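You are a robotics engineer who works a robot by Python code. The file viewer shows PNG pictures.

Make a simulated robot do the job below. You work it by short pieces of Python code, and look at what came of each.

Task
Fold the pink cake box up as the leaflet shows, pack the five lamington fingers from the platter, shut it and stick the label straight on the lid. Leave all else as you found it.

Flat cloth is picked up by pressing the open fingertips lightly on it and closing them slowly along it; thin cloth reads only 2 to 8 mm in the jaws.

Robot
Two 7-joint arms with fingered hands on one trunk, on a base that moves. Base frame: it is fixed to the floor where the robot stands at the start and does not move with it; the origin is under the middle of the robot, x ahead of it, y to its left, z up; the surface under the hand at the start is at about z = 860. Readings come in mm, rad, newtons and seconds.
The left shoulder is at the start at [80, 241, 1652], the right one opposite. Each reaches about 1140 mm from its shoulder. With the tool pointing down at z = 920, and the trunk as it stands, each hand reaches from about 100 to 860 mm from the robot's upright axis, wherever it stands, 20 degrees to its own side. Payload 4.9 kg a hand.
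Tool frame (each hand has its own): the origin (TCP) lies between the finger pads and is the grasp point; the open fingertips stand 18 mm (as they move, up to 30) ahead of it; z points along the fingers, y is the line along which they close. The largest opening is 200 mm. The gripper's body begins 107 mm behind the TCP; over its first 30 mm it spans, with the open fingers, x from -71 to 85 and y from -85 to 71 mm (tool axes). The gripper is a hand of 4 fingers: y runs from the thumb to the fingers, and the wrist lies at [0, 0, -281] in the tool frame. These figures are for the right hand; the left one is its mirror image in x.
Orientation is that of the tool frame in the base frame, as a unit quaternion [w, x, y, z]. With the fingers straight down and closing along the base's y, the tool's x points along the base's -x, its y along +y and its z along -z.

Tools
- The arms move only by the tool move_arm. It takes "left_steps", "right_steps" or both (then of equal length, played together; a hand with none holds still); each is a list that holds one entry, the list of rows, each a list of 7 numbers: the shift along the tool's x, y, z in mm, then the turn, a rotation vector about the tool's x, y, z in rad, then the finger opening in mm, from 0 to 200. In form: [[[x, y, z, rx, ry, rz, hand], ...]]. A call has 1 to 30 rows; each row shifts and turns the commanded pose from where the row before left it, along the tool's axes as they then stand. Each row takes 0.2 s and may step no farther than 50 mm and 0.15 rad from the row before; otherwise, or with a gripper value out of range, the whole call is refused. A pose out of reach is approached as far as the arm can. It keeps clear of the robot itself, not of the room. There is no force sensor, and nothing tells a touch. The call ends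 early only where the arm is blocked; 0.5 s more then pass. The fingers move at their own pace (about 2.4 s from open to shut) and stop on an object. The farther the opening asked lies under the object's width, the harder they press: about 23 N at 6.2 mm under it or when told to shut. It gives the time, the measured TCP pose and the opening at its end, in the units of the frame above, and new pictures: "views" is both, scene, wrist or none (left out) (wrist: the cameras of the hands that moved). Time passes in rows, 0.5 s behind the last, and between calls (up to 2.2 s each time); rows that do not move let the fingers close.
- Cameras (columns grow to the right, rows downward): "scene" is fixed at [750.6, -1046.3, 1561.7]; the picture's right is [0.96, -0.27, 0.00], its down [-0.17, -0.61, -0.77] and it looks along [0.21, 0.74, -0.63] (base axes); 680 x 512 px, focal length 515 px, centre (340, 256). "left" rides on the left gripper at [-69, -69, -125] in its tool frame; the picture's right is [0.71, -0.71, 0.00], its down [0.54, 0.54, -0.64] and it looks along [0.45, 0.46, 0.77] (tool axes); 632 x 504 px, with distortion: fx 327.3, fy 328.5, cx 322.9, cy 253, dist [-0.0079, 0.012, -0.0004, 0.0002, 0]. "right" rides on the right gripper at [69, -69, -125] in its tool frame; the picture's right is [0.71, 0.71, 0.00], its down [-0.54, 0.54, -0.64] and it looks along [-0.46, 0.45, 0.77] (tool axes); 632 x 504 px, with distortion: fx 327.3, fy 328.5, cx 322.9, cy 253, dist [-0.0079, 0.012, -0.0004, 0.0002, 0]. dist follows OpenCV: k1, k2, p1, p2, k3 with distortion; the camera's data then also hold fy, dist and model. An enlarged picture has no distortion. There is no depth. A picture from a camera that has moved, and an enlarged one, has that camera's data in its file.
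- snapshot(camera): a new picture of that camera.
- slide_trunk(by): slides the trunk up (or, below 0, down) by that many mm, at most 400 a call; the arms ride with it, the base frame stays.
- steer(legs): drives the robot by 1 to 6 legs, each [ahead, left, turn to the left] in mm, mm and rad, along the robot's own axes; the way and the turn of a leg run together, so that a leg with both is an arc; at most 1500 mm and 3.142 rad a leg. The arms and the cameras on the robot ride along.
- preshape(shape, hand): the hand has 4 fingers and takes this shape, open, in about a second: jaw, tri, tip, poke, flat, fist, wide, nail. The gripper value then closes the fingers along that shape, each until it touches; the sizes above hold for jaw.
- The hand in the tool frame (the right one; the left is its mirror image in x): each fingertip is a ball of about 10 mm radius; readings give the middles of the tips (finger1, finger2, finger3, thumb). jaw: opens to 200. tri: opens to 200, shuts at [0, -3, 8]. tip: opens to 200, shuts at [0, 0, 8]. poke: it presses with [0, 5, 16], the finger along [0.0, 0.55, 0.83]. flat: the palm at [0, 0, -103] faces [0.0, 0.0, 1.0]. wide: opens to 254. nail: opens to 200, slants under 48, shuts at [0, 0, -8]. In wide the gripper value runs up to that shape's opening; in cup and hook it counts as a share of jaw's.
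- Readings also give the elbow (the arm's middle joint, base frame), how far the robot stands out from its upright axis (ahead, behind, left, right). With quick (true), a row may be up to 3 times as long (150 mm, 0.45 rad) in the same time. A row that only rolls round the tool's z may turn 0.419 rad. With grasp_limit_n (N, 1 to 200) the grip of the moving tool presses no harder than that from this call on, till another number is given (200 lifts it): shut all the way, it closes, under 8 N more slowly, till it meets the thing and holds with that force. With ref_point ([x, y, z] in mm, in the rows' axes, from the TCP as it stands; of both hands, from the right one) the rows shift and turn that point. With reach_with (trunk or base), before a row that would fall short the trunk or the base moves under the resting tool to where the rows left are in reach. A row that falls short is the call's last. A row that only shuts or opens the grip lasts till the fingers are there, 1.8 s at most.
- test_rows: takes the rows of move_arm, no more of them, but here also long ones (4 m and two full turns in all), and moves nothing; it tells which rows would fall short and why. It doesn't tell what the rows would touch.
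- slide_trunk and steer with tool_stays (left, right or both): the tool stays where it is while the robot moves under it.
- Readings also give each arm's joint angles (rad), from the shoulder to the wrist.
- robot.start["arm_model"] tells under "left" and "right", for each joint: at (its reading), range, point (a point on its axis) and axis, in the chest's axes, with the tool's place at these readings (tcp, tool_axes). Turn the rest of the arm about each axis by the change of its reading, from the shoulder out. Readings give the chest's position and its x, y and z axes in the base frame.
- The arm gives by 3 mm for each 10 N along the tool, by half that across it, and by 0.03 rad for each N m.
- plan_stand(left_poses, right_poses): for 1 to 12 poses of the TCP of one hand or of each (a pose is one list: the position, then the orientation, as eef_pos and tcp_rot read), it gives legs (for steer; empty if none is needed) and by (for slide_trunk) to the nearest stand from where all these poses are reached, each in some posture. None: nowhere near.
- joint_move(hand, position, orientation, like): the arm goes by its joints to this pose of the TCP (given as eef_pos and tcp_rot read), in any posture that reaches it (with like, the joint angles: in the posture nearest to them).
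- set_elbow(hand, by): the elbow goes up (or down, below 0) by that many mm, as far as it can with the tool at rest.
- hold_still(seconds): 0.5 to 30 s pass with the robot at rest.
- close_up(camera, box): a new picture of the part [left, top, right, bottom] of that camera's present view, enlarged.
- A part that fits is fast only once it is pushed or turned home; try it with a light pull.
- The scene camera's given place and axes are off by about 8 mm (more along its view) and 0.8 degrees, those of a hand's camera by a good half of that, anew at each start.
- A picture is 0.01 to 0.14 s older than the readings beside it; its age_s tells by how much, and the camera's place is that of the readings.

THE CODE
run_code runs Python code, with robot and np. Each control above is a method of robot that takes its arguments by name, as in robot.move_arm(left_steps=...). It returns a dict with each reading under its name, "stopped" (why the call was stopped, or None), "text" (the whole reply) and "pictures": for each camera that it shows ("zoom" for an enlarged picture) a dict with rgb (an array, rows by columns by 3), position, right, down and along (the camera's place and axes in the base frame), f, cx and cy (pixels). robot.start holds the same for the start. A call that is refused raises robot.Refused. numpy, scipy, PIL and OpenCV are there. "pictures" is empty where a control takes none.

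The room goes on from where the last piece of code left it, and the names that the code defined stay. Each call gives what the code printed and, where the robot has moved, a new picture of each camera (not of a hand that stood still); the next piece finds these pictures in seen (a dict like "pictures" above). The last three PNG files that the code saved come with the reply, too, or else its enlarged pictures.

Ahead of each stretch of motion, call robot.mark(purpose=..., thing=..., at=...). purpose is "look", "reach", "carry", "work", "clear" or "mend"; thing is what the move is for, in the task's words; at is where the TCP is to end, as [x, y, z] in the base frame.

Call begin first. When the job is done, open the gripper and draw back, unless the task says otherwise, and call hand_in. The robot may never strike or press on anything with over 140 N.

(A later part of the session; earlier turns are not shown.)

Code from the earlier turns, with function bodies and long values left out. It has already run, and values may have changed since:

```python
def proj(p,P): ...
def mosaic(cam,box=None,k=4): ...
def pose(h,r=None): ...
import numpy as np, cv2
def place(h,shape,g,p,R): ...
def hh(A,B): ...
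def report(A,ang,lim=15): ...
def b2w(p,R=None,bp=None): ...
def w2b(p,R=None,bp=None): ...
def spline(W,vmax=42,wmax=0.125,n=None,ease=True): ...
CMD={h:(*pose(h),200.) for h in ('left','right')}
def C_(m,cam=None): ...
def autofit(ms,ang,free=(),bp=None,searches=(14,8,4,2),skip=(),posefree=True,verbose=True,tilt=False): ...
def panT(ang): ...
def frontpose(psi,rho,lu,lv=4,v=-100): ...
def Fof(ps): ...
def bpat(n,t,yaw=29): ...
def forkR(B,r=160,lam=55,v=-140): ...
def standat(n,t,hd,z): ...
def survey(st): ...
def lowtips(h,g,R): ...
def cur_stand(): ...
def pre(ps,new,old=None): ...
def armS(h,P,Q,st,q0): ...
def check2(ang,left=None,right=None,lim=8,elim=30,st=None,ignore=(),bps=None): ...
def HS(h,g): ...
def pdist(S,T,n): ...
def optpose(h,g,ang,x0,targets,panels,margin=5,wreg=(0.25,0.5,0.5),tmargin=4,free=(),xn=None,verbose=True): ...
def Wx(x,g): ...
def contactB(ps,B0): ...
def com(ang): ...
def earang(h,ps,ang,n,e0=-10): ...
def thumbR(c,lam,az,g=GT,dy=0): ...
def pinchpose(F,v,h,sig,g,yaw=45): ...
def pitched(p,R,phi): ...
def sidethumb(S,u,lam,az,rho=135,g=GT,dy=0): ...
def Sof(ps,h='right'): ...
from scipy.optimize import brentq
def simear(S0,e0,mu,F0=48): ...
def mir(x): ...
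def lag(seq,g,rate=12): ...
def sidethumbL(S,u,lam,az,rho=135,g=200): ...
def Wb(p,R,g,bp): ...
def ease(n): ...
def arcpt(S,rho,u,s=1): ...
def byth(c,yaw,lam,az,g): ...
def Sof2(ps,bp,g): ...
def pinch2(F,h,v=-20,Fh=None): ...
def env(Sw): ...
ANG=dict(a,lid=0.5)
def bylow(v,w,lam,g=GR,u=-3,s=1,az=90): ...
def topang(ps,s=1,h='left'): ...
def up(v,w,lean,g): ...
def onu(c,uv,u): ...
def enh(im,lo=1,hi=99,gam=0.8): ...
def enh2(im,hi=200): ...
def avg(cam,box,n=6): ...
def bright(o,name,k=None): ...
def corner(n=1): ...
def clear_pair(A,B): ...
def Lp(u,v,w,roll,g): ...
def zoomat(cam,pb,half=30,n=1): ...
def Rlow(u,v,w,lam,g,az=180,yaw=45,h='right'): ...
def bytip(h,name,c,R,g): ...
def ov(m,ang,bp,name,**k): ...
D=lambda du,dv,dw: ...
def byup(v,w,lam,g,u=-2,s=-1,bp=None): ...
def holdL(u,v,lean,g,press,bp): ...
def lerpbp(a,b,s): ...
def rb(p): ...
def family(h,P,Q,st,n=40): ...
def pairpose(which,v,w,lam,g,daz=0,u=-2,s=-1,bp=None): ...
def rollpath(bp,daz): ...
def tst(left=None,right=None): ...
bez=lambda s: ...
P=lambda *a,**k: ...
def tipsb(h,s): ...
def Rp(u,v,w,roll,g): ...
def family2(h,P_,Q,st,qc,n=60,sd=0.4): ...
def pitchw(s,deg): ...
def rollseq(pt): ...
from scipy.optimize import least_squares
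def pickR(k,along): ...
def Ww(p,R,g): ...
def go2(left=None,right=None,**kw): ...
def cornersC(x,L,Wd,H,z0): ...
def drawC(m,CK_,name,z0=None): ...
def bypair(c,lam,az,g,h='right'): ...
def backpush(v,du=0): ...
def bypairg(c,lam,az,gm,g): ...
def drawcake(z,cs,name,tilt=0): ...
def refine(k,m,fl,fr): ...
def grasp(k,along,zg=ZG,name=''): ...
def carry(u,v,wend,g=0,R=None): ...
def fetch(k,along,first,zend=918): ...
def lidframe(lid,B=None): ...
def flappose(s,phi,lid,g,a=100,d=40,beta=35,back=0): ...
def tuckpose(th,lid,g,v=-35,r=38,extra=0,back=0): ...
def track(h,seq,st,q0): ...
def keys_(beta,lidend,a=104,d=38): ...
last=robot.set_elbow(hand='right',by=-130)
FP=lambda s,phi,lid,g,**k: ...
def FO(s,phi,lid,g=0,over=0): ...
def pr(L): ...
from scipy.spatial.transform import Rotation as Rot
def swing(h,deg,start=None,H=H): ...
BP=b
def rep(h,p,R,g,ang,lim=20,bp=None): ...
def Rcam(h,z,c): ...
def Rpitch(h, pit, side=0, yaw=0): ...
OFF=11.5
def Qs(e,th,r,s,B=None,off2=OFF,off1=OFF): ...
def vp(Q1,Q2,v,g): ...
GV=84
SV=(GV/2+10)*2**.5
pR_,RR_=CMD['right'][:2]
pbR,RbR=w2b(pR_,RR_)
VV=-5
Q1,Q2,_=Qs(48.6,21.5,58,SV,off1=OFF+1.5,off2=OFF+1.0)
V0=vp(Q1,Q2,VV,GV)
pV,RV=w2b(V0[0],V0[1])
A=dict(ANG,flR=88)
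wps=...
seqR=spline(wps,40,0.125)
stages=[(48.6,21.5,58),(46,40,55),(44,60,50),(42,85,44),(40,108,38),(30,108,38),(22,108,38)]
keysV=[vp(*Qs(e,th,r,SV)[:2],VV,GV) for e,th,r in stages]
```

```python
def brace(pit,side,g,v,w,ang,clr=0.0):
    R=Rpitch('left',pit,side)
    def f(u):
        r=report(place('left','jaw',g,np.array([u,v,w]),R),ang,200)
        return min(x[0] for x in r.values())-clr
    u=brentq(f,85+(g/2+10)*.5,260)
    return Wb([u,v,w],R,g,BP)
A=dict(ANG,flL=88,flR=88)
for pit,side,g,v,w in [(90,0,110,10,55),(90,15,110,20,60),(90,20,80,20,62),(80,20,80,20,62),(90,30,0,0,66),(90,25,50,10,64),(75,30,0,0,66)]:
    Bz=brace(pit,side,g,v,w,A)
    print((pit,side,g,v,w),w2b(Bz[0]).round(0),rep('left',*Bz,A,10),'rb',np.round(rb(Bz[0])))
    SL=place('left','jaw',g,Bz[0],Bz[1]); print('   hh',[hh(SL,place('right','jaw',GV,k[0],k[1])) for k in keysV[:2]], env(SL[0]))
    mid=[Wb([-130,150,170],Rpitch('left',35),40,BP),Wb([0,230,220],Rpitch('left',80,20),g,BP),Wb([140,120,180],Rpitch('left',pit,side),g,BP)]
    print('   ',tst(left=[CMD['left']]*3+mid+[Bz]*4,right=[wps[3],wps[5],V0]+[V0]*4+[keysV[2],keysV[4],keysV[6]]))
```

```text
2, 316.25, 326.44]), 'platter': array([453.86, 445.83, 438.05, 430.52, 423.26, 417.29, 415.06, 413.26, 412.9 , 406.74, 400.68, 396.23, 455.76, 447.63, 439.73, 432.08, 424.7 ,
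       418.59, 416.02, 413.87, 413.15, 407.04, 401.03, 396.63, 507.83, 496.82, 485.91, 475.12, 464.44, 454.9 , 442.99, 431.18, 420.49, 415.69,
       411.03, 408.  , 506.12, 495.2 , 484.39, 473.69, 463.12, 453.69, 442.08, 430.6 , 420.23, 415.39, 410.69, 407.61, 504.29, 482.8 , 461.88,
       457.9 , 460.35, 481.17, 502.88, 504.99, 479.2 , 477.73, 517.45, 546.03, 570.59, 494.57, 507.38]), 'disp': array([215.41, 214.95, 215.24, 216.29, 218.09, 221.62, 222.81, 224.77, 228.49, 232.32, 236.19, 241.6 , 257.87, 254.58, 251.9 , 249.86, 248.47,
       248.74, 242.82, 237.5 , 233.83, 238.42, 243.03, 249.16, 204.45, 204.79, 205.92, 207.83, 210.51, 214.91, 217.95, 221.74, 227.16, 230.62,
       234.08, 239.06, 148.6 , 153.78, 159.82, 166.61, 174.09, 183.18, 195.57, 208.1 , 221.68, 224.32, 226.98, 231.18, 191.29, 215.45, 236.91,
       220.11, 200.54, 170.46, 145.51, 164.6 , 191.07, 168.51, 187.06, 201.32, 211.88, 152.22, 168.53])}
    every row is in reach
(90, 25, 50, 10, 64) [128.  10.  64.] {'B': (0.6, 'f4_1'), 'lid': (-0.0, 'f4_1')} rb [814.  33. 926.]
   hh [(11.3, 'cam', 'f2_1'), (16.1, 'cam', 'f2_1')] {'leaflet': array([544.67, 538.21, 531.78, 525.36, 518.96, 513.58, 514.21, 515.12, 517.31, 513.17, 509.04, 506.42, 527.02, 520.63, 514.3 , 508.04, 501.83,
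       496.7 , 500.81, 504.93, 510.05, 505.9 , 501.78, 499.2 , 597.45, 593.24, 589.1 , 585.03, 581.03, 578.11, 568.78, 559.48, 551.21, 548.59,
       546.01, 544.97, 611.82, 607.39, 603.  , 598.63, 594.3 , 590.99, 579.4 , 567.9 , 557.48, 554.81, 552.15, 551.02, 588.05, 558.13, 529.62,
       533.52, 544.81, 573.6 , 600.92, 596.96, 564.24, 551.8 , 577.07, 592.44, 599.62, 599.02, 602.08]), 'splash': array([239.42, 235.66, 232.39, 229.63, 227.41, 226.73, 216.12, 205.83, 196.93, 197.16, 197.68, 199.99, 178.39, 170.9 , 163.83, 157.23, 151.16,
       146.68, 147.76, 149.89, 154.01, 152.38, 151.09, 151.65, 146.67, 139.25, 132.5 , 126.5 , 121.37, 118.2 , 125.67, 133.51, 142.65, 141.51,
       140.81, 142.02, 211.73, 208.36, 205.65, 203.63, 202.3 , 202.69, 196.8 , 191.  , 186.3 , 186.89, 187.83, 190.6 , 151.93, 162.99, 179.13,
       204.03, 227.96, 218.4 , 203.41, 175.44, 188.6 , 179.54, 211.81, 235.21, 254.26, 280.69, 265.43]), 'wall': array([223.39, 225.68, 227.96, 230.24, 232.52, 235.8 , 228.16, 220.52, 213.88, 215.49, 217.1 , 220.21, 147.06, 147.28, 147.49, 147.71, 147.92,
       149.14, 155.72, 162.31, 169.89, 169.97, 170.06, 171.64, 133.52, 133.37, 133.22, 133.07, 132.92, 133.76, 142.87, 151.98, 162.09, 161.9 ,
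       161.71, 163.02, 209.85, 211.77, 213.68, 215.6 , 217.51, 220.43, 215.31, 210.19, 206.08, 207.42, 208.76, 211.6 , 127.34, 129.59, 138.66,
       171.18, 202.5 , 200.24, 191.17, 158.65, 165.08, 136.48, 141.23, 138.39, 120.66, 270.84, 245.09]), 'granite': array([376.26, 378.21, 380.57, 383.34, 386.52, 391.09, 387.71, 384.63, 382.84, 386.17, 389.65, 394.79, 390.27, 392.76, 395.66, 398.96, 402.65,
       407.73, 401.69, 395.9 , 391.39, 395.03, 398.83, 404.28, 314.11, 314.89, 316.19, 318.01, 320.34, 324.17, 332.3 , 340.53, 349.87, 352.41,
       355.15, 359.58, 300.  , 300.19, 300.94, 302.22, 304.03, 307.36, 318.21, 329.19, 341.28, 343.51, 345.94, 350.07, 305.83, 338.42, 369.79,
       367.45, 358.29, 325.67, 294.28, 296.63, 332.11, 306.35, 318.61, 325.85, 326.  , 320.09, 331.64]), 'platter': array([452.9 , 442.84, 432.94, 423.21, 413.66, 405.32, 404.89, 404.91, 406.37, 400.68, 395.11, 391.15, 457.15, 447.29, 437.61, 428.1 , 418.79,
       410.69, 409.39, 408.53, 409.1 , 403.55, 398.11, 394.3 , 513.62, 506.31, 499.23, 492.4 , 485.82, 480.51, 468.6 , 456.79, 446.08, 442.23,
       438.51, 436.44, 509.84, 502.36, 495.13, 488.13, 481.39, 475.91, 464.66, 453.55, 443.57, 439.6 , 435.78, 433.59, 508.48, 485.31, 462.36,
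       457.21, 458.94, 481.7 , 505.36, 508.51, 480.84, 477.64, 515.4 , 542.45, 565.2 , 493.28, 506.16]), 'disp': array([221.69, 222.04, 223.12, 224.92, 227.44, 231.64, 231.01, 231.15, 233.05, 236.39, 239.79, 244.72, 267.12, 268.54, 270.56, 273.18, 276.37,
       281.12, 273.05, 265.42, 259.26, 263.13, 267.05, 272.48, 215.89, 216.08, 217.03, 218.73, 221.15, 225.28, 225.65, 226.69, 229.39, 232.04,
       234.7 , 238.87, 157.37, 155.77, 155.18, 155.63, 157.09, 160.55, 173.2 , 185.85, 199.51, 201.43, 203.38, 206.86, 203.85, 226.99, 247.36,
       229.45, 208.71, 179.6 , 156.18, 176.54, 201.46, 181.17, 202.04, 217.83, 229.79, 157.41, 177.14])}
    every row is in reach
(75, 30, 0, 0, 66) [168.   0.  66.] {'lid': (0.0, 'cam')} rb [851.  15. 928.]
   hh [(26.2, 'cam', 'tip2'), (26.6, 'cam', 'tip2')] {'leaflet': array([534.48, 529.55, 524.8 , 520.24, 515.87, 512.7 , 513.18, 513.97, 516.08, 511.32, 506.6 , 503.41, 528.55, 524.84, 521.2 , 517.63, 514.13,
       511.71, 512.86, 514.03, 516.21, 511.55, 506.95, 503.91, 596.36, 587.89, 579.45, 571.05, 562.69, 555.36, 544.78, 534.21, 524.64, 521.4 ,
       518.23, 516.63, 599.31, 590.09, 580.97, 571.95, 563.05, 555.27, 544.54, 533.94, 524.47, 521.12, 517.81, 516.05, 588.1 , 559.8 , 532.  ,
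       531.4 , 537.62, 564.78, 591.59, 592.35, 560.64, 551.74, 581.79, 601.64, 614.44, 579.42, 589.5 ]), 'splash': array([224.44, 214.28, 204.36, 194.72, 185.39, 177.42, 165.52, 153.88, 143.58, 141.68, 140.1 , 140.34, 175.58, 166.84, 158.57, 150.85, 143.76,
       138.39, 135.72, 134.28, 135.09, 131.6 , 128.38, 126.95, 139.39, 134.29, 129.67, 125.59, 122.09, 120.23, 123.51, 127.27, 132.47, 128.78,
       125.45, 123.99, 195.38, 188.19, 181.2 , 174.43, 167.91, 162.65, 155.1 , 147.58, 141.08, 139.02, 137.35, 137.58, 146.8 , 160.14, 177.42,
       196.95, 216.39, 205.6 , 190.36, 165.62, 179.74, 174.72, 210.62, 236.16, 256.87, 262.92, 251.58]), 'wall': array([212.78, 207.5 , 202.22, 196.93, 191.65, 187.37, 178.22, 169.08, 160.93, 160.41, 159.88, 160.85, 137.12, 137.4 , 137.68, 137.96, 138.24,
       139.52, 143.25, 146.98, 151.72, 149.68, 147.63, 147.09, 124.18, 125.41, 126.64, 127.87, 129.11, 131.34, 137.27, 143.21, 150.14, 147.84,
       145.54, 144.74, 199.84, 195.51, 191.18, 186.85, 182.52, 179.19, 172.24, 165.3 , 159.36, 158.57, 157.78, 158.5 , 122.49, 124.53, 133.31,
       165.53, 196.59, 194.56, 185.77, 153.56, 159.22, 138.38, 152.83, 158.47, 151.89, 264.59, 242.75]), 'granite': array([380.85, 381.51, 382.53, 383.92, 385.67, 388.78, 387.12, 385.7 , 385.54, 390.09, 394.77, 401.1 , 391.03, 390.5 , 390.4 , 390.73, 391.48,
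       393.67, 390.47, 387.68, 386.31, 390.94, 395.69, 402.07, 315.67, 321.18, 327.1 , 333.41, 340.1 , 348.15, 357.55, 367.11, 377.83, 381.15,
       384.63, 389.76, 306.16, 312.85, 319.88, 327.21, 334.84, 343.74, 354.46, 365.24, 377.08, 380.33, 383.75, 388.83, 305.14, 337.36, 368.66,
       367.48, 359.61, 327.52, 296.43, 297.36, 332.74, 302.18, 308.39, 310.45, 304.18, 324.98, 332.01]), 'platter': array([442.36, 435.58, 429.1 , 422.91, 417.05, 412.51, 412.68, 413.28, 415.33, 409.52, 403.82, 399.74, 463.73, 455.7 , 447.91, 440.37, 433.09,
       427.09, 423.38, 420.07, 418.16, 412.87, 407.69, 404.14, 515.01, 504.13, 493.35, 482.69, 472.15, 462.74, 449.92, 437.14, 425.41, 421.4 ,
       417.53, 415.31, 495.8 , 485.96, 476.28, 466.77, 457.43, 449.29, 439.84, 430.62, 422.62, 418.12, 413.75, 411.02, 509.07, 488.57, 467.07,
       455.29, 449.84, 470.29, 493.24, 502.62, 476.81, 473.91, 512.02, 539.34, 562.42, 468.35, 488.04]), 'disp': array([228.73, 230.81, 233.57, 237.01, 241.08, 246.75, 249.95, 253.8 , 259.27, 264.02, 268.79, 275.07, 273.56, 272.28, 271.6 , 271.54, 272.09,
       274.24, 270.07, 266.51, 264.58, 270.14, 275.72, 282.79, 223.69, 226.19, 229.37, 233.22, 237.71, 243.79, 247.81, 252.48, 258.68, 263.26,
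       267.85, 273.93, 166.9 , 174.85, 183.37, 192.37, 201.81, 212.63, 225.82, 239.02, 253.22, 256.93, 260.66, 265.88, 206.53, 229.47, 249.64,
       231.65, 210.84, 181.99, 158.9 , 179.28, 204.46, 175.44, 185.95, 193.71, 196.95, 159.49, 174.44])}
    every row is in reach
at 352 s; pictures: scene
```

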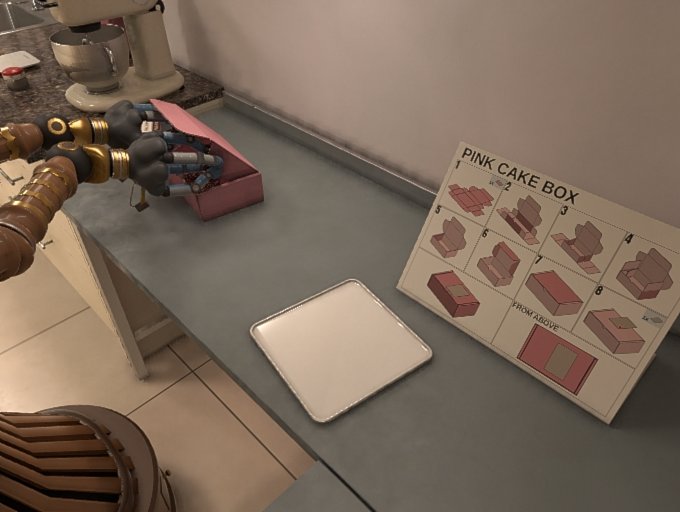

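```python
def RL_(pit,side,yaw):
    t=np.radians(pit); z=np.array([np.cos(t),0,-np.sin(t)])
    z=Rot.from_rotvec([-np.radians(side),0,0]).as_matrix()@z
    c=np.array([-np.cos(np.radians(yaw)),np.sin(np.radians(yaw)),0])
    if yaw==90:
        c=np.cross(z,[1,0,0]); c*=np.sign(c[1])
    return Rcam('left',z,c)
def brace(R,g,v,w,ang,clr=0.0):
    def f(u):
        r=report(place('left','jaw',g,np.array([u,v,w]),R),ang,300)
        return min(x[0] for x in r.values())-clr
    u=brentq(f,85+(g/2+10)*.5,260)
    return Wb([u,v,w],R,g,BP)
keysV=[vp(*Qs(e,th,r,SV)[:2],VV,GV) for e,th,r in stages]
for pit,side,yaw,g,v,w in [(90,0,0,140,10,50),(90,0,90,140,10,50),(90,0,90,110,10,55),(90,15,90,140,15,55),(80,10,90,140,15,55),(80,0,90,140,15,55),(80,15,90,80,10,60),(75,25,90,0,0,66),(80,10,45,80,0,60)]:
    Bz=brace(RL_(pit,side,yaw),g,v,w,A)
    SL=place('left','jaw',g,Bz[0],Bz[1])
    print((pit,side,yaw,g,v,w),w2b(Bz[0]).round(0),rep('left',*Bz,A,10),'hh',[hh(SL,place('right','jaw',GV,k[0],k[1])) for k in keysV[:2]])
    mid=[Wb([-130,150,170],Rpitch('left',35),40,BP),Wb([0,230,220],RL_(80,10,yaw/2),g,BP),Wb([140,120,180],RL_(pit,side,yaw),g,BP)]
    print('   ',tst(left=[CMD['left']]*3+mid+[Bz]*4,right=[wps[3],wps[5],V0]+[V0]*4+[keysV[2],keysV[4],keysV[6]]))
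```

```text
(90, 0, 0, 140, 10, 50) [147.  10.  50.] {'B': (-0.0, 'f1_1'), 'lid': (-0.0, 'f1_1')} hh [(-10.2, 'body', 'body'), (25.9, 'cam', 'f2_2')]
    left hand would fall short: row 7, 8, 9, 10 (row 7: the arm would meet the other arm; short by 104.0 mm and 0.0 rad; the last pose is in reach with the trunk moved by -50.0 mm; with reach_with the robot looks for a place from whic
(90, 0, 90, 140, 10, 50) [147.  10.  50.] {'B': (-0.0, 'f1_1'), 'lid': (-0.0, 'f1_1')} hh [(-10.2, 'body', 'body'), (39.9, 'body', 'palm')]
    left hand would fall short: row 7, 8, 9, 10 (row 7: the arm would meet the other arm; short by 98.0 mm and 0.0 rad; the last pose is in reach with the trunk moved by -50.0 mm; with reach_with the robot looks for a place from which
(90, 0, 90, 110, 10, 55) [135.  10.  55.] {'B': (0.1, 'f1_1'), 'lid': (-0.0, 'f1_1')} hh [(-22.2, 'body', 'body'), (29.3, 'body', 'body')]
    left hand would fall short: row 7, 8 (row 7: the arm would meet the other arm; short by 96.0 mm and 0.0 rad; another posture of the arm reaches the last pose; with reach_with the robot looks for a place from which the rows are in 
(90, 15, 90, 140, 15, 55) [150.  15.  55.] {'B': (-0.0, 'f1_1'), 'lid': (-0.0, 'f1_1'), 'flL': (9.4, 'f1_1')} hh [(24.7, 'body', 'palm'), (58.5, 'body', 'palm')]
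    left hand would fall short: row 7, 8, 9, 10 (row 7: the arm is stretched; short by 17.0 mm and 0.0 rad; the last pose is in reach with the trunk moved by -50.0 mm; with reach_with the robot looks for a place from which the rows ar
(80, 10, 90, 140, 15, 55) [158.  15.  55.] {'B': (-0.0, 'f1_1'), 'lid': (-0.0, 'f1_1')} hh [(-20.6, 'body', 'palm'), (12.0, 'body', 'palm')]
    left hand would fall short: row 7 (row 7: the arm would meet the other arm; short by 45.0 mm and 0.0 rad; another posture of the arm reaches the last pose; with reach_with the robot looks for a place from which the rows are in rea
(80, 0, 90, 140, 15, 55) [153.  15.  55.] {'B': (0.0, 'f2_1'), 'lid': (0.0, 'f2_1')} hh [(-49.5, 'body', 'body'), (-0.4, 'body', 'palm')]
    left hand would fall short: row 7, 8 (row 7: the arm would meet the other arm; short by 95.0 mm and 0.0 rad; another posture of the arm reaches the last pose; with reach_with the robot looks for a place from which the rows are in 
(80, 15, 90, 80, 10, 60) [148.  10.  60.] {'B': (0.0, 'f1_1'), 'lid': (0.0, 'f1_1')} hh [(-15.0, 'body', 'palm'), (11.4, 'body', 'palm')]
    left hand would fall short: row 7 (row 7: the arm would meet the other arm; short by 28.0 mm and 0.0 rad; another posture of the arm reaches the last pose; with reach_with the robot looks for a place from which the rows are in rea
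(75, 25, 90, 0, 0, 66) [116.   0.  66.] {'B': (4.0, 'f1_1'), 'lid': (-0.0, 'f1_1')} hh [(-20.9, 'body', 'f2_1'), (-4.2, 'body', 'f2_1')]
    every row is in reach
(80, 10, 45, 80, 0, 60) [160.  -0.  60.] {'B': (3.0, 'f1_1'), 'lid': (0.0, 'f1_1')} hh [(-26.9, 'body', 'body'), (9.9, 'body', 'palm')]
    left hand would fall short: row 7 (row 7: the arm would meet the other arm; short by 56.0 mm and 0.0 rad; another posture of the arm reaches the last pose; with reach_with the robot looks for a place from which the rows are in rea
at 352 s; pictures: scene
```

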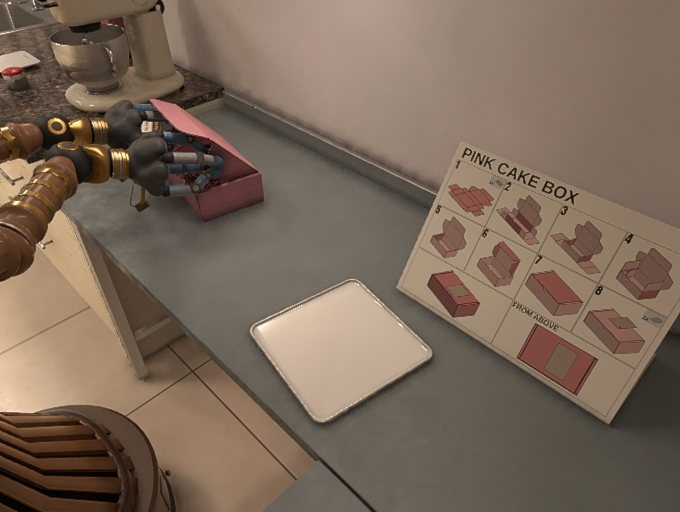

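```python
def vkey(e,th,r,pmax=98,v=None,off1=OFF,off2=OFF,B=None):
    Q1,Q2,a1=Qs(e,th,r,SV,off1=off1,off2=off2,B=B)
    c=(Q2-Q1)/SV; pit=90+np.degrees(np.arcsin(c[2]))
    if pit>pmax:
        t=np.radians(pmax-90); Q1=Q2-SV*np.array([-np.cos(t),0,np.sin(t)])
    return vp(Q1,Q2,VV if v is None else v,GV)
keysV=[vkey(*s) for s in stages]; V0=keysV[0]
for pit,side,yaw,g,v,w in [(90,35,90,0,0,66),(90,45,90,0,0,66),(85,40,90,0,0,66),(90,40,0,0,0,66),(90,40,45,0,0,66),(90,30,90,50,5,62),(90,25,90,80,10,60),(85,25,90,80,10,60)]:
    Bz=brace(RL_(pit,side,yaw),g,v,w,A)
    SL=place('left','jaw',g,Bz[0],Bz[1])
    print((pit,side,yaw,g,v,w),w2b(Bz[0]).round(0),rep('left',*Bz,A,8),'hh',[hh(SL,place('right','jaw',GV,k[0],k[1])) for k in keysV[:5:2]])
    mid=[Wb([-130,150,170],Rpitch('left',35),40,BP),Wb([0,230,200],RL_(80,20,yaw/2),g,BP),Wb([130,120,150],RL_(pit,side,yaw),g,BP)]
    print('   ',tst(left=[CMD['left']]*3+mid+[Bz]*4,right=[wps[3],wps[4],V0]+[V0]*4+[keysV[2],keysV[4],keysV[6]]))
```

```text
(90, 35, 90, 0, 0, 66) [105.  -0.  66.] {'B': (2.3, 'f1_1'), 'lid': (-0.0, 'f1_1')} hh [(37.0, 'palm', 'tip2'), (33.4, 'palm', 'f2_1'), (11.1, 'palm', 'f2_1')]
    every row is in reach
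(90, 45, 90, 0, 0, 66) [112.  -0.  66.] {'B': (0.0, 'f1_1'), 'lid': (0.0, 'f1_1')} hh [(54.0, 'palm', 'tip2'), (47.7, 'palm', 'f2_1'), (24.7, 'palm', 'f2_1')]
    left hand would fall short: row 6, 7, 8, 9, 10 (row 6: the arm is stretched; short by 16.0 mm and 0.07 rad; the last pose is in reach with the trunk moved by -50.0 mm; with reach_with the robot looks for a place from which the row
(85, 40, 90, 0, 0, 66) [114.   0.  66.] {'B': (0.2, 'f1_1'), 'lid': (-0.0, 'f1_1')} hh [(40.3, 'palm', 'tip2'), (36.4, 'palm', 'f2_1'), (12.2, 'palm', 'f2_1')]
    every row is in reach
(90, 40, 0, 0, 0, 66) [126.  -0.  66.] {'lid': (0.0, 'cam')} hh [(42.9, 'cam', 'tip2'), (31.3, 'cam', 'tip2'), (16.5, 'cam', 'f2_1')]
    left hand would fall short: row 6, 7, 8, 9, 10 (row 6: the arm is stretched; short by 8.0 mm and 0.017 rad; the last pose is in reach with the trunk moved by -50.0 mm; with reach_with the robot looks for a place from which the row
(90, 40, 45, 0, 0, 66) [102.  -0.  66.] {'B': (3.4, 'f1_2'), 'lid': (-0.0, 'f1_1'), 'flL': (3.0, 'cam')} hh [(46.5, 'palm', 'tip2'), (41.9, 'palm', 'f2_1'), (16.6, 'palm', 'f2_1')]
    left hand would fall short: row 6 (row 6: the arm is stretched; short by 8.0 mm and 0.017 rad; another posture of the arm reaches the last pose; with reach_with the robot looks for a place from which the rows are in reach)
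(90, 30, 90, 50, 5, 62) [134.   5.  62.] {'B': (-0.0, 'f1_1'), 'lid': (-0.0, 'f1_1')} hh [(63.8, 'palm', 'tip2'), (59.8, 'palm', 'f2_1'), (40.0, 'palm', 'f2_1')]
    left hand would fall short: row 7, 8, 9, 10 (row 7: the arm is stretched; short by 24.0 mm and 0.0 rad; the last pose is in reach with the trunk moved by -50.0 mm; with reach_with the robot looks for a place from which the rows ar
(90, 25, 90, 80, 10, 60) [142.  10.  60.] {'B': (0.0, 'f1_1'), 'lid': (0.0, 'f1_1')} hh [(66.9, 'body', 'f2_1'), (67.5, 'palm', 'f2_1'), (48.5, 'palm', 'f2_1')]
    left hand would fall short: row 7, 8, 9, 10 (row 7: the arm is stretched; short by 24.0 mm and 0.0 rad; the last pose is in reach with the trunk moved by -50.0 mm; with reach_with the robot looks for a place from which the rows ar
(85, 25, 90, 80, 10, 60) [147.  10.  60.] {'B': (0.0, 'f1_1'), 'lid': (0.0, 'f1_1')} hh [(56.8, 'body', 'f2_1'), (63.5, 'body', 'f2_1'), (43.8, 'palm', 'f2_1')]
    every row is in reach
at 352 s; pictures: scene
```

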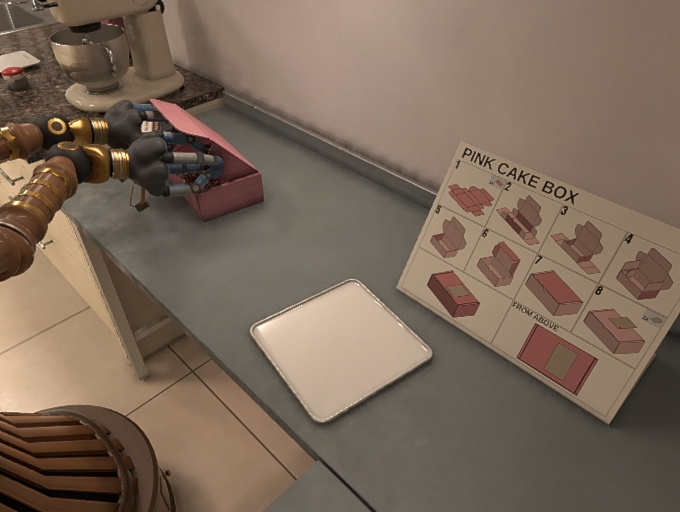

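```python
VV=10
V0=vkey(48.6,21.5,58,off2=OFF+1); pV,RV=w2b(V0[0],V0[1]); print(pV)
wps=[(pR_,RR_,32),
 Wb(pbR+np.array([-10,-8,1.5]),Rpitch('right',16),32,BP),
 Wb(pbR+np.array([-62,-10,15]),Rpitch('right',18),36,BP),
 Wb([-133,-116,180],Rpitch('right',42),50,BP),
 Wb([-134,-85,250],Rpitch('right',74),70,BP),
 Wb([-70,-20,264],Rpitch('right',93),GV,BP),
 Wb(pV+np.array([3,0,16]),RV,GV,BP),
 V0]
seqR=[(pR_,RR_,32)]+spline(wps,40,0.125)
check2(dict(ANG,flR=88),right=seqR,lim=12)
SLc=place('left','jaw',9,*pose('left')); print(min(hh(SLc,place('right','jaw',g,p,R))[0] for p,R,g in seqR))
t_=tst(right=seqR); print(t_)
if t_.startswith('every'):
    robot.mark(purpose='reach',thing='tuck flap of the cake box lid',at=[float(x) for x in V0[0]])
    go2(right=seqR)
    ms=mosaic('scene',[140,90,300,240],4); mr=mosaic('right',None,2); ml=mosaic('left',None,2)
    a,b=autofit([ms,mr,ml],dict(ANG,flR=88),free=('lid','tuck'),bp=BP)
    ov(ms,a,b,'a.png'); ov(mr,a,b,'c.png')
```

```text
[-30.93  10.   227.5 ]
0 R F:11.3/f4_1 lid:7.3/tip2 tuck:7.1/f2_1 flR:-9.2/f4_2 oR:9.6/f4_1 sR:10.5/f4_1
1 R lid:9.0/tip2 tuck:9.1/f2_1 flR:-6.2/f4_2
2 R flR:1.0/f4_2
3 R flR:5.6/tip2
18 R tuck:1.6/tip4
rows 19
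24.6
every row is in reach
TEXT ["right joints allow a turn about the tool's z of: [3.84, -2.443]"]
left box [-24.1 105.1 126.8] err [-0.8  0.6  0.2] rot [-0.1   0.31  0.18] g 10.5 q [0.482, -0.3, -0.457, 1.749, 0.524, -0.229, -1.353]
   tips [[-11.0, -0.1, 6.3], [-1.5, 10.1, 5.9], [10.9, -1.0, 4.9], [-0.1, -10.9, 5.4]]
right box [-32.2   9.1 227.5] err [-0.9 -1.3  0. ] rot [-0.38  0.26 -0.23] g 84.3 q [-1.112, 0.923, 1.216, 1.4, -0.848, -1.881, -0.672]
   tips [[51.8, -0.1, 7.7], [0.0, 51.4, 7.7], [-51.1, -0.5, 8.9], [0.2, -51.7, 8.6]]
t 358.5 stopped None base [169.9, -290.6, 0.523] chest [176.6, -285.8, 1583.0]
shift [ 0.26 -0.78  0.99] pose [739.96  95.06] 18.86 {'lid': (41.5, 0.3), 'tuck': (24.1, 1.1)} n [104, 23, 15] rms 0.57 camerr [[ 0.   -0.   -0.  ]
 [ 0.27 -2.78 -0.89]
 [-2.99 -2.05 -0.61]]
at 359 s; pictures: scene, right, a.png, c.png
```

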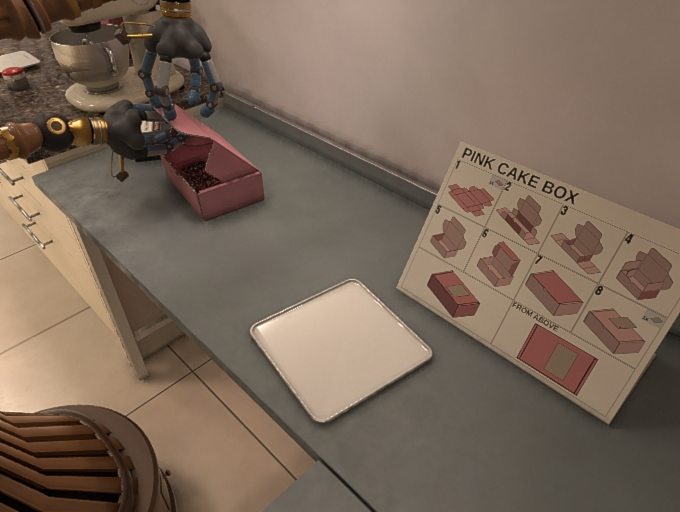

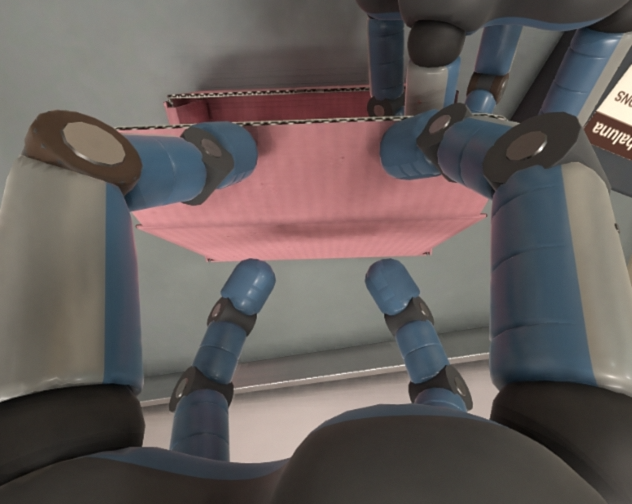

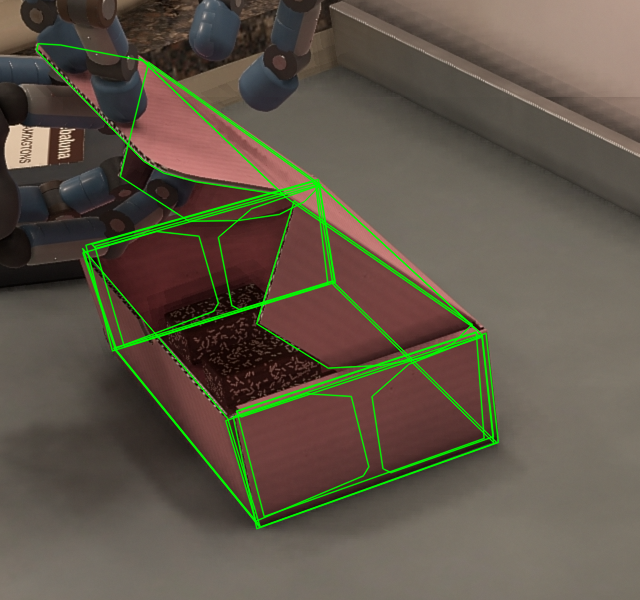

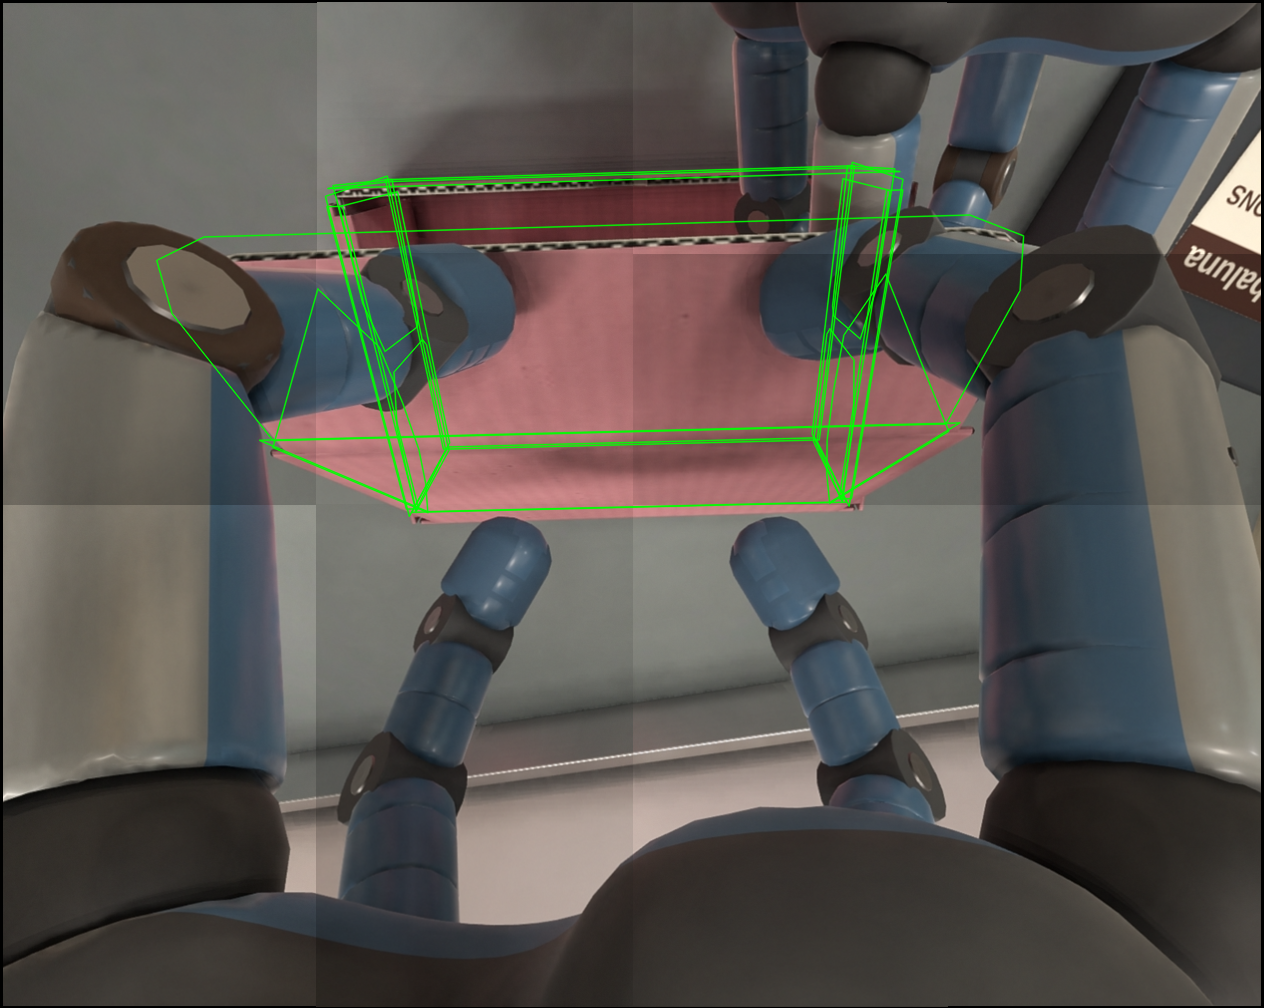

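```python
bp1=np.array(b); bp1[:2]+=D(1.5,0,0)[:2]; bp1[2]=np.radians(18.2)
a,b=autofit([ms,mr],dict(ANG,flR=88,tuck=24),free=('lid','tuck','F'),bp=bp1,searches=(22,12,6,3))
ov(mr,a,b,'c.png')
BP=b; ANG.update(flR=88,lid=a['lid'],tuck=a['tuck'])
A=dict(ANG,flL=88)
def fingerclr(p,R,g,ang):
    S,N=place('left','jaw',g,p,R); out=[]
    for k in '1234':
        m=np.array([n.startswith('f'+k) or n=='tip'+k for n in N])
        r=report((S[m],[n for n,x in zip(N,m) if x]),ang,300); out.append(min(r.values()))
    return out
for yw in [0,-4,-8,4]:
    R=Rot.from_rotvec([0,0,np.radians(yw)]).as_matrix()@RL_(83,25,90)
    Bz=brace(R,80,20,57,A); pB=w2b(Bz[0]); print(yw,pB.round(1),fingerclr(pB,R,80,A))
```

```text
shift [-2.63 -5.52  0.93] pose [738.76  90.  ] 19.13 {'lid': (40.2, 0.3), 'tuck': (26.3, 1.1), 'F': (88.7, 0.3)} n [128, 27] rms 0.58 camerr [[ 0.   -0.   -0.  ]
 [-0.35 -3.24 -0.93]]
0 [148.9  20.   57. ] [(0.0, 'f1_1'), (22.1, 'f2_1'), (60.2, 'tip3'), (30.3, 'tip4')]
-4 [144.2  20.   57. ] [(-0.0, 'f1_1'), (17.0, 'f2_1'), (60.2, 'tip3'), (30.3, 'tip4')]
-8 [139.2  20.   57. ] [(-0.0, 'f1_1'), (11.1, 'f2_2'), (60.2, 'tip3'), (30.3, 'tip4')]
4 [153.3  20.   57. ] [(-0.0, 'f1_1'), (27.4, 'f2_1'), (60.2, 'tip3'), (30.3, 'tip4')]
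at 359 s; pictures: c.png
```

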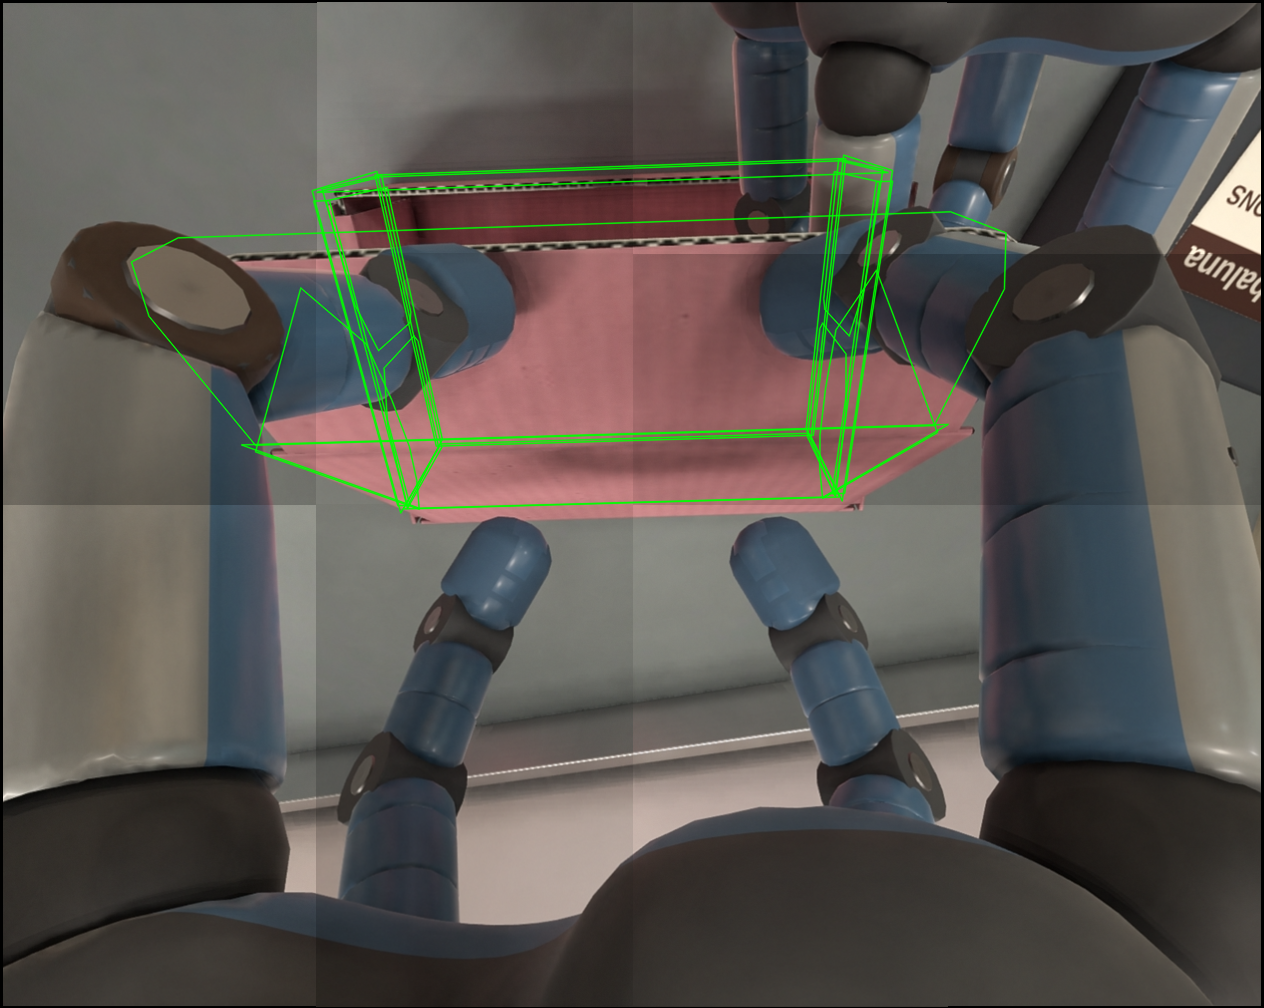

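```python
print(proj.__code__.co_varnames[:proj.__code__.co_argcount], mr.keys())
cr_=C_(mr)
def lidpts(bp,e,th,B=89.7):
    H,A_,N_,_=lidframe(180-e-B,B); t=np.radians(th); T=np.cos(t)*A_+np.sin(t)*N_
    K=H+149.75*A_; return H,K,K+69.6*T
def res_(x):
    bp=np.array([x[0],x[1],np.radians(x[2]),BP[3]]); H,K,Tt=lidpts(bp,x[3],x[4]); V=np.array([0,1.,0]); r=[]
    P=lambda p:np.array(proj(cr_,b2w(np.array(p,float),None,bp))).ravel()[:2]
    r+=list(P(K-107.5*V)-[272,453])+list(P(K+107.5*V)-[974,430])
    r+=list(P([77.5,-118.8,77])-[414,523])+list(P([77.5,118.8,77])-[864,509])
    r+=list(P([-81,-118,76])-[330,193])
    a0,a1=P(Tt-60*V),P(Tt+60*V); n=np.array([-(a1-a0)[1],(a1-a0)[0]]); n/=np.linalg.norm(n)
    r+=[(np.array(q)-a0)@n for q in [(240,259),(800,237)]]
    r+=[(x[3]-48.6)*3]
    return np.array(r)
so=least_squares(res_,[740,96,18.2,48.6,24]); print(so.x.round(2),so.fun.round(1))
bpm=np.array([so.x[0],so.x[1],np.radians(so.x[2]),BP[3]]); Am=dict(ANG,lid=180-so.x[3]-89.7,tuck=so.x[4])
ov(mr,Am,bpm,'c.png'); ov(ms,Am,bpm,'a.png')
```

```text
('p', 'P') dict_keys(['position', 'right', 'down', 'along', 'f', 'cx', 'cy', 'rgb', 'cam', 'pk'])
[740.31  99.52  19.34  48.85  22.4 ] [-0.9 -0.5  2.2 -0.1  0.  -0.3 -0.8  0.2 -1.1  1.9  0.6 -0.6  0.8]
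at 359 s; pictures: c.png, a.png
```

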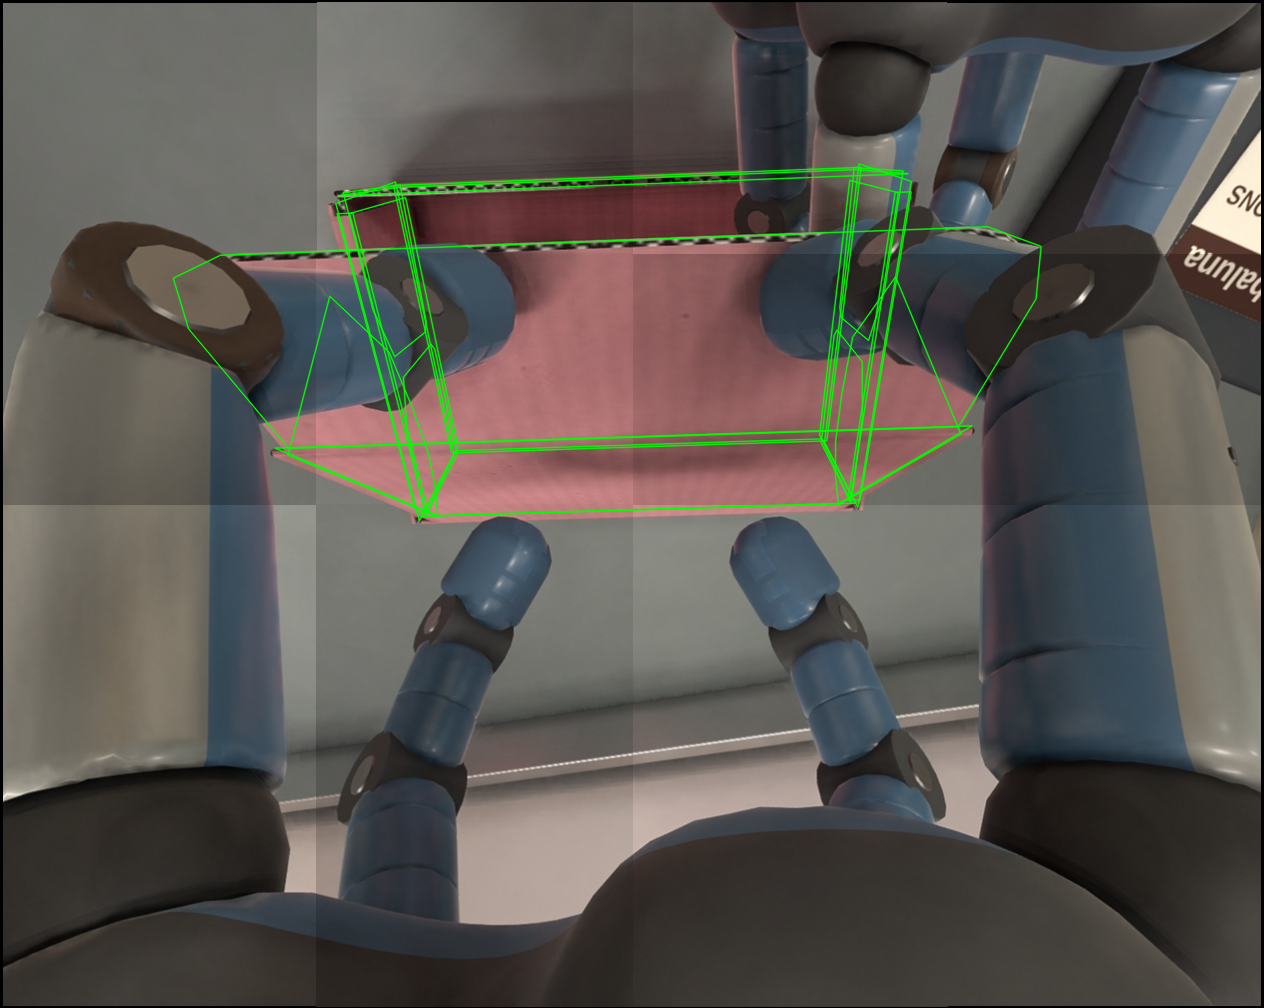

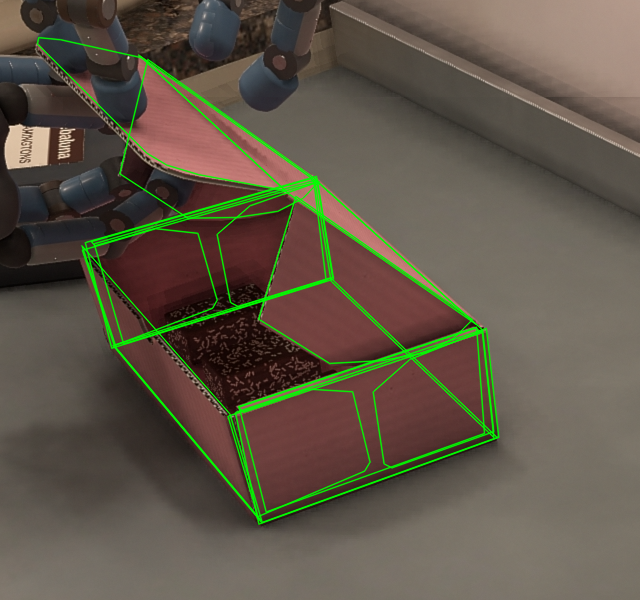

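```python
BP=np.array([740.0,98.0,np.radians(19.0),BP[3]]); ANG.update(lid=41.6,tuck=23.5,flR=88,B=89.7)
A=dict(ANG,flL=88)
for yw in [-12,-15,-18]:
    R=Rot.from_rotvec([0,0,np.radians(yw)]).as_matrix()@RL_(83,25,90)
    Bz=brace(R,80,20,57,A); pB=w2b(Bz[0]); print(yw,pB.round(1),fingerclr(pB,R,80,A))
RB=Rot.from_rotvec([0,0,np.radians(-15)]).as_matrix()@RL_(83,25,90)
Bz=brace(RB,80,20,57,A,clr=1.0); pB=w2b(Bz[0]); print(RB[:,2])
S,N=place('left','jaw',80,pB,RB); print([(n,s[:3].round(0).tolist()) for s,n in zip(S,N) if n.startswith('tip') or n=='cam'])
pL_,RL0=CMD['left'][:2]; pbL,RbL=w2b(pL_,RL0); print(pbL,RbL[:,2])
wl=[(pL_,RL0,32),
 Wb(pbL+np.array([-10,6.5,1.5]),Rpitch('left',16),32,BP),
 Wb(pbL+np.array([-62,9,15]),Rpitch('left',18),36,BP),
 Wb([-112,152,172],Rpitch('left',34,0,-8),44,BP),
 Wb([-45,205,185],RL_(56,18,30),56,BP),
 Wb([70,185,160],RL_(72,25,60),70,BP),
 Wb([150,95,105],RB,80,BP),
 Wb(pB+np.array([14,6,4]),RB,80,BP),
 Bz]
seqL=[(pL_,RL0,32)]+spline(wl,42,0.125)
check2(A,left=seqL,right=[CMD['right']]*len(seqL),lim=14,elim=35,ignore=())
print(tst(left=seqL))
```

```text
-12 [134.1  20.   57. ] [(0.0, 'f1_1'), (4.1, 'f2_2'), (60.2, 'tip3'), (30.3, 'tip4')]
-15 [131.2  20.   57. ] [(1.2, 'f1_1'), (-0.0, 'f2_2'), (60.2, 'tip3'), (30.3, 'tip4')]
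-18 [132.3  20.   57. ] [(6.5, 'f1_1'), (-0.0, 'f2_2'), (60.2, 'tip3'), (30.3, 'tip4')]
[ 0.01 -0.44 -0.9 ]
[('tip1', [106.0, 55.0, 31.0]), ('tip2', [90.0, -7.0, 61.0]), ('tip3', [158.0, -22.0, 69.0]), ('tip4', [175.0, 40.0, 39.0]), ('cam', [155.0, 166.0, 131.0]), ('cam', [147.0, 145.0, 158.0])]
[-22.46 102.81 126.62] [ 0.96  0.07 -0.27]
0 L lid:5.9/tip2 tuck:5.3/f2_1 flL:-6.8/f4_2 oL:13.3/f4_1 sL:13.9/f4_1 | R tuck:2.7/tip4 | hh (18.7, 'f2_0', 'tip1')
1 L lid:7.2/tip2 tuck:7.0/f2_1 flL:-3.1/f4_2 | R tuck:2.7/tip4 | hh (21.0, 'f2_0', 'tip1')
2 L tuck:12.4/f2_1 flL:2.7/f2_2 | R tuck:2.7/tip4
3 L flL:11.8/tip1 | R tuck:2.7/tip4
4 R tuck:2.7/tip4
5 R tuck:2.7/tip4
6 R tuck:2.7/tip4
7 R tuck:2.7/tip4
8 R tuck:2.7/tip4
9 R tuck:2.7/tip4
10 R tuck:2.7/tip4
11 R tuck:2.7/tip4
12 R tuck:2.7/tip4
13 R tuck:2.7/tip4
14 R tuck:2.7/tip4
15 R tuck:2.7/tip4
16 R tuck:2.7/tip4
17 R tuck:2.7/tip4
18 R tuck:2.7/tip4
19 R tuck:2.7/tip4
20 R tuck:2.7/tip4
21 R tuck:2.7/tip4
22 L ik:9 | R tuck:2.7/tip4
23 L ik:13 | R tuck:2.7/tip4
24 L ik:13 | R tuck:2.7/tip4
25 L B:1.0/f2_2 lid:2.0/f2_2 eBL:9.0/f1_1 flL:6.5/f1_1 oL:10.5/f1_1 sL:9.2/f1_1 iL:9.1/f1_1 ik:5 | R tuck:2.7/tip4 | hh (21.7, 'arm', 'palm')
rows 26
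left hand would fall short: row 23, 24 (row 23: the arm is stretched; short by 11.0 mm and 0.035 rad; another posture of the arm reaches the last pose; with reach_with the robot looks for a place from which the rows are in reach)
at 359 s; pictures: scene
```

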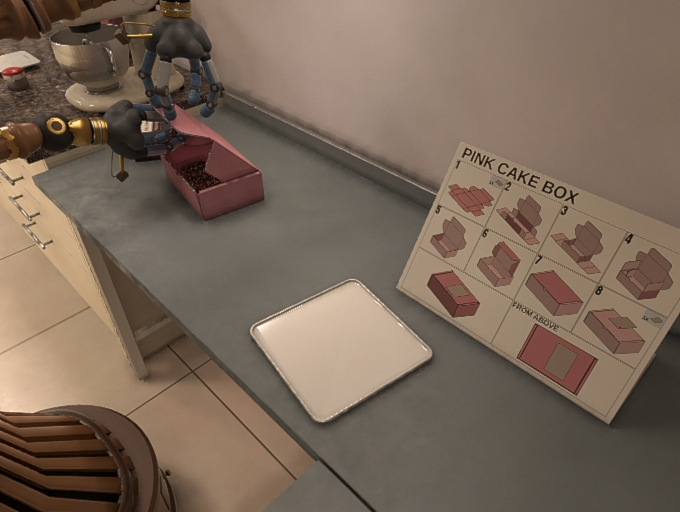

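```python
keysV=[vkey(*s) for s in stages]
st_=cur_stand(); q0=np.array(last['left_joint angles'])
def bracescan(zu,zv,g,v,w):
    z=np.array([zu,zv,-np.sqrt(1-zu*zu-zv*zv)]); c0=np.cross(z,[1,0,0]); c0*=np.sign(c0[1]); R0=Rcam('left',z,c0)
    def f(ro):
        R=R0@Rot.from_rotvec([0,0,np.radians(ro)]).as_matrix(); Bz=brace(R,g,v,w,A); c=fingerclr(w2b(Bz[0]),R,g,A); return c[0][0]-c[1][0]
    ro=brentq(f,-5,35,xtol=0.3); R=R0@Rot.from_rotvec([0,0,np.radians(ro)]).as_matrix()
    return R,brace(R,g,v,w,A,clr=1.0),ro
for zu,zv,g,v,w in [(0.1,-0.44,80,20,57),(0.15,-0.5,70,20,58),(0.2,-0.55,60,15,58),(0.12,-0.5,60,20,60),(0.18,-0.5,80,30,58)]:
    try: R,Bz,ro=bracescan(zu,zv,g,v,w)
    except Exception as e: print(e); continue
    pB=w2b(Bz[0]); SL=place('left','jaw',g,Bz[0],Bz[1])
    Sa=armS('left',Bz[0],Bz[1],st_,np.array([0,0.3,-0.8,0.5,0.5,-1,-1]))
    print((zu,zv,g,v,w),round(ro),pB.round(0),fingerclr(pB,R,g,A)[:2],[hh(SL,place('right','jaw',GV,k[0],k[1]))[0] for k in keysV[:5:2]])
    wl2=wl[:6]+[Wb([pB[0]+8,95,108],R,g,BP),Wb(pB+np.array([10,6,4]),R,g,BP),Bz]
    print('   ',tst(left=wl2+[Bz]*3,right=[CMD['right']]*9+[keysV[2],keysV[4],keysV[6]]))
```

```text
Traceback (most recent call last):
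  File "code257", line 13, in <module>
    Sa=armS('left',Bz[0],Bz[1],st_,np.array([0,0.3,-0.8,0.5,0.5,-1,-1]))
  File "code74", line 16, in armS
    q,e,el=ik(h,P,Q,st,q0); wr=P+Q@[0,0,-281]
           ~~^^^^^^^^^^^^^
IndexError: tuple index out of range
at 359 s; pictures: none, as the robot has not moved
```

```python
for zu,zv,g,v,w in [(0.1,-0.44,80,20,57),(0.15,-0.5,70,20,58),(0.2,-0.55,60,15,58),(0.12,-0.5,60,20,60),(0.18,-0.5,80,30,58)]:
    try: R,Bz,ro=bracescan(zu,zv,g,v,w)
    except Exception as e: print(e); continue
    pB=w2b(Bz[0]); SL=place('left','jaw',g,Bz[0],Bz[1])
    print((zu,zv,g,v,w),round(ro),pB.round(0),fingerclr(pB,R,g,A)[:2],[hh(SL,place('right','jaw',GV,k[0],k[1]))[0] for k in keysV[:5:2]])
    wl2=wl[:6]+[Wb([pB[0]+8,95,108],R,g,BP),Wb(pB+np.array([10,6,4]),R,g,BP),Bz]
    print('   ',tst(left=wl2+[Bz]*3,right=[CMD['right']]*9+[keysV[2],keysV[4],keysV[6]]))
```

```text
(0.1, -0.44, 80, 20, 57) 15 [134.  20.  57.] [(1.3, 'f1_1'), (1.0, 'f2_1')] [43.8, 47.9, 24.0]
    every row is in reach
(0.15, -0.5, 70, 20, 58) 15 [135.  20.  58.] [(1.3, 'f1_0'), (1.0, 'f2_1')] [45.0, 45.9, 20.5]
    every row is in reach
(0.2, -0.55, 60, 15, 58) 15 [136.  15.  58.] [(1.2, 'f1_0'), (1.0, 'f2_1')] [44.9, 44.5, 19.0]
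    every row is in reach
(0.12, -0.5, 60, 20, 60) 17 [130.  20.  60.] [(1.3, 'f1_0'), (1.0, 'f2_1')] [43.5, 42.2, 17.1]
    every row is in reach
(0.18, -0.5, 80, 30, 58) 15 [139.  30.  58.] [(1.3, 'f1_0'), (1.0, 'f2_1')] [49.9, 47.6, 22.2]
    every row is in reach
at 359 s; pictures: scene
```

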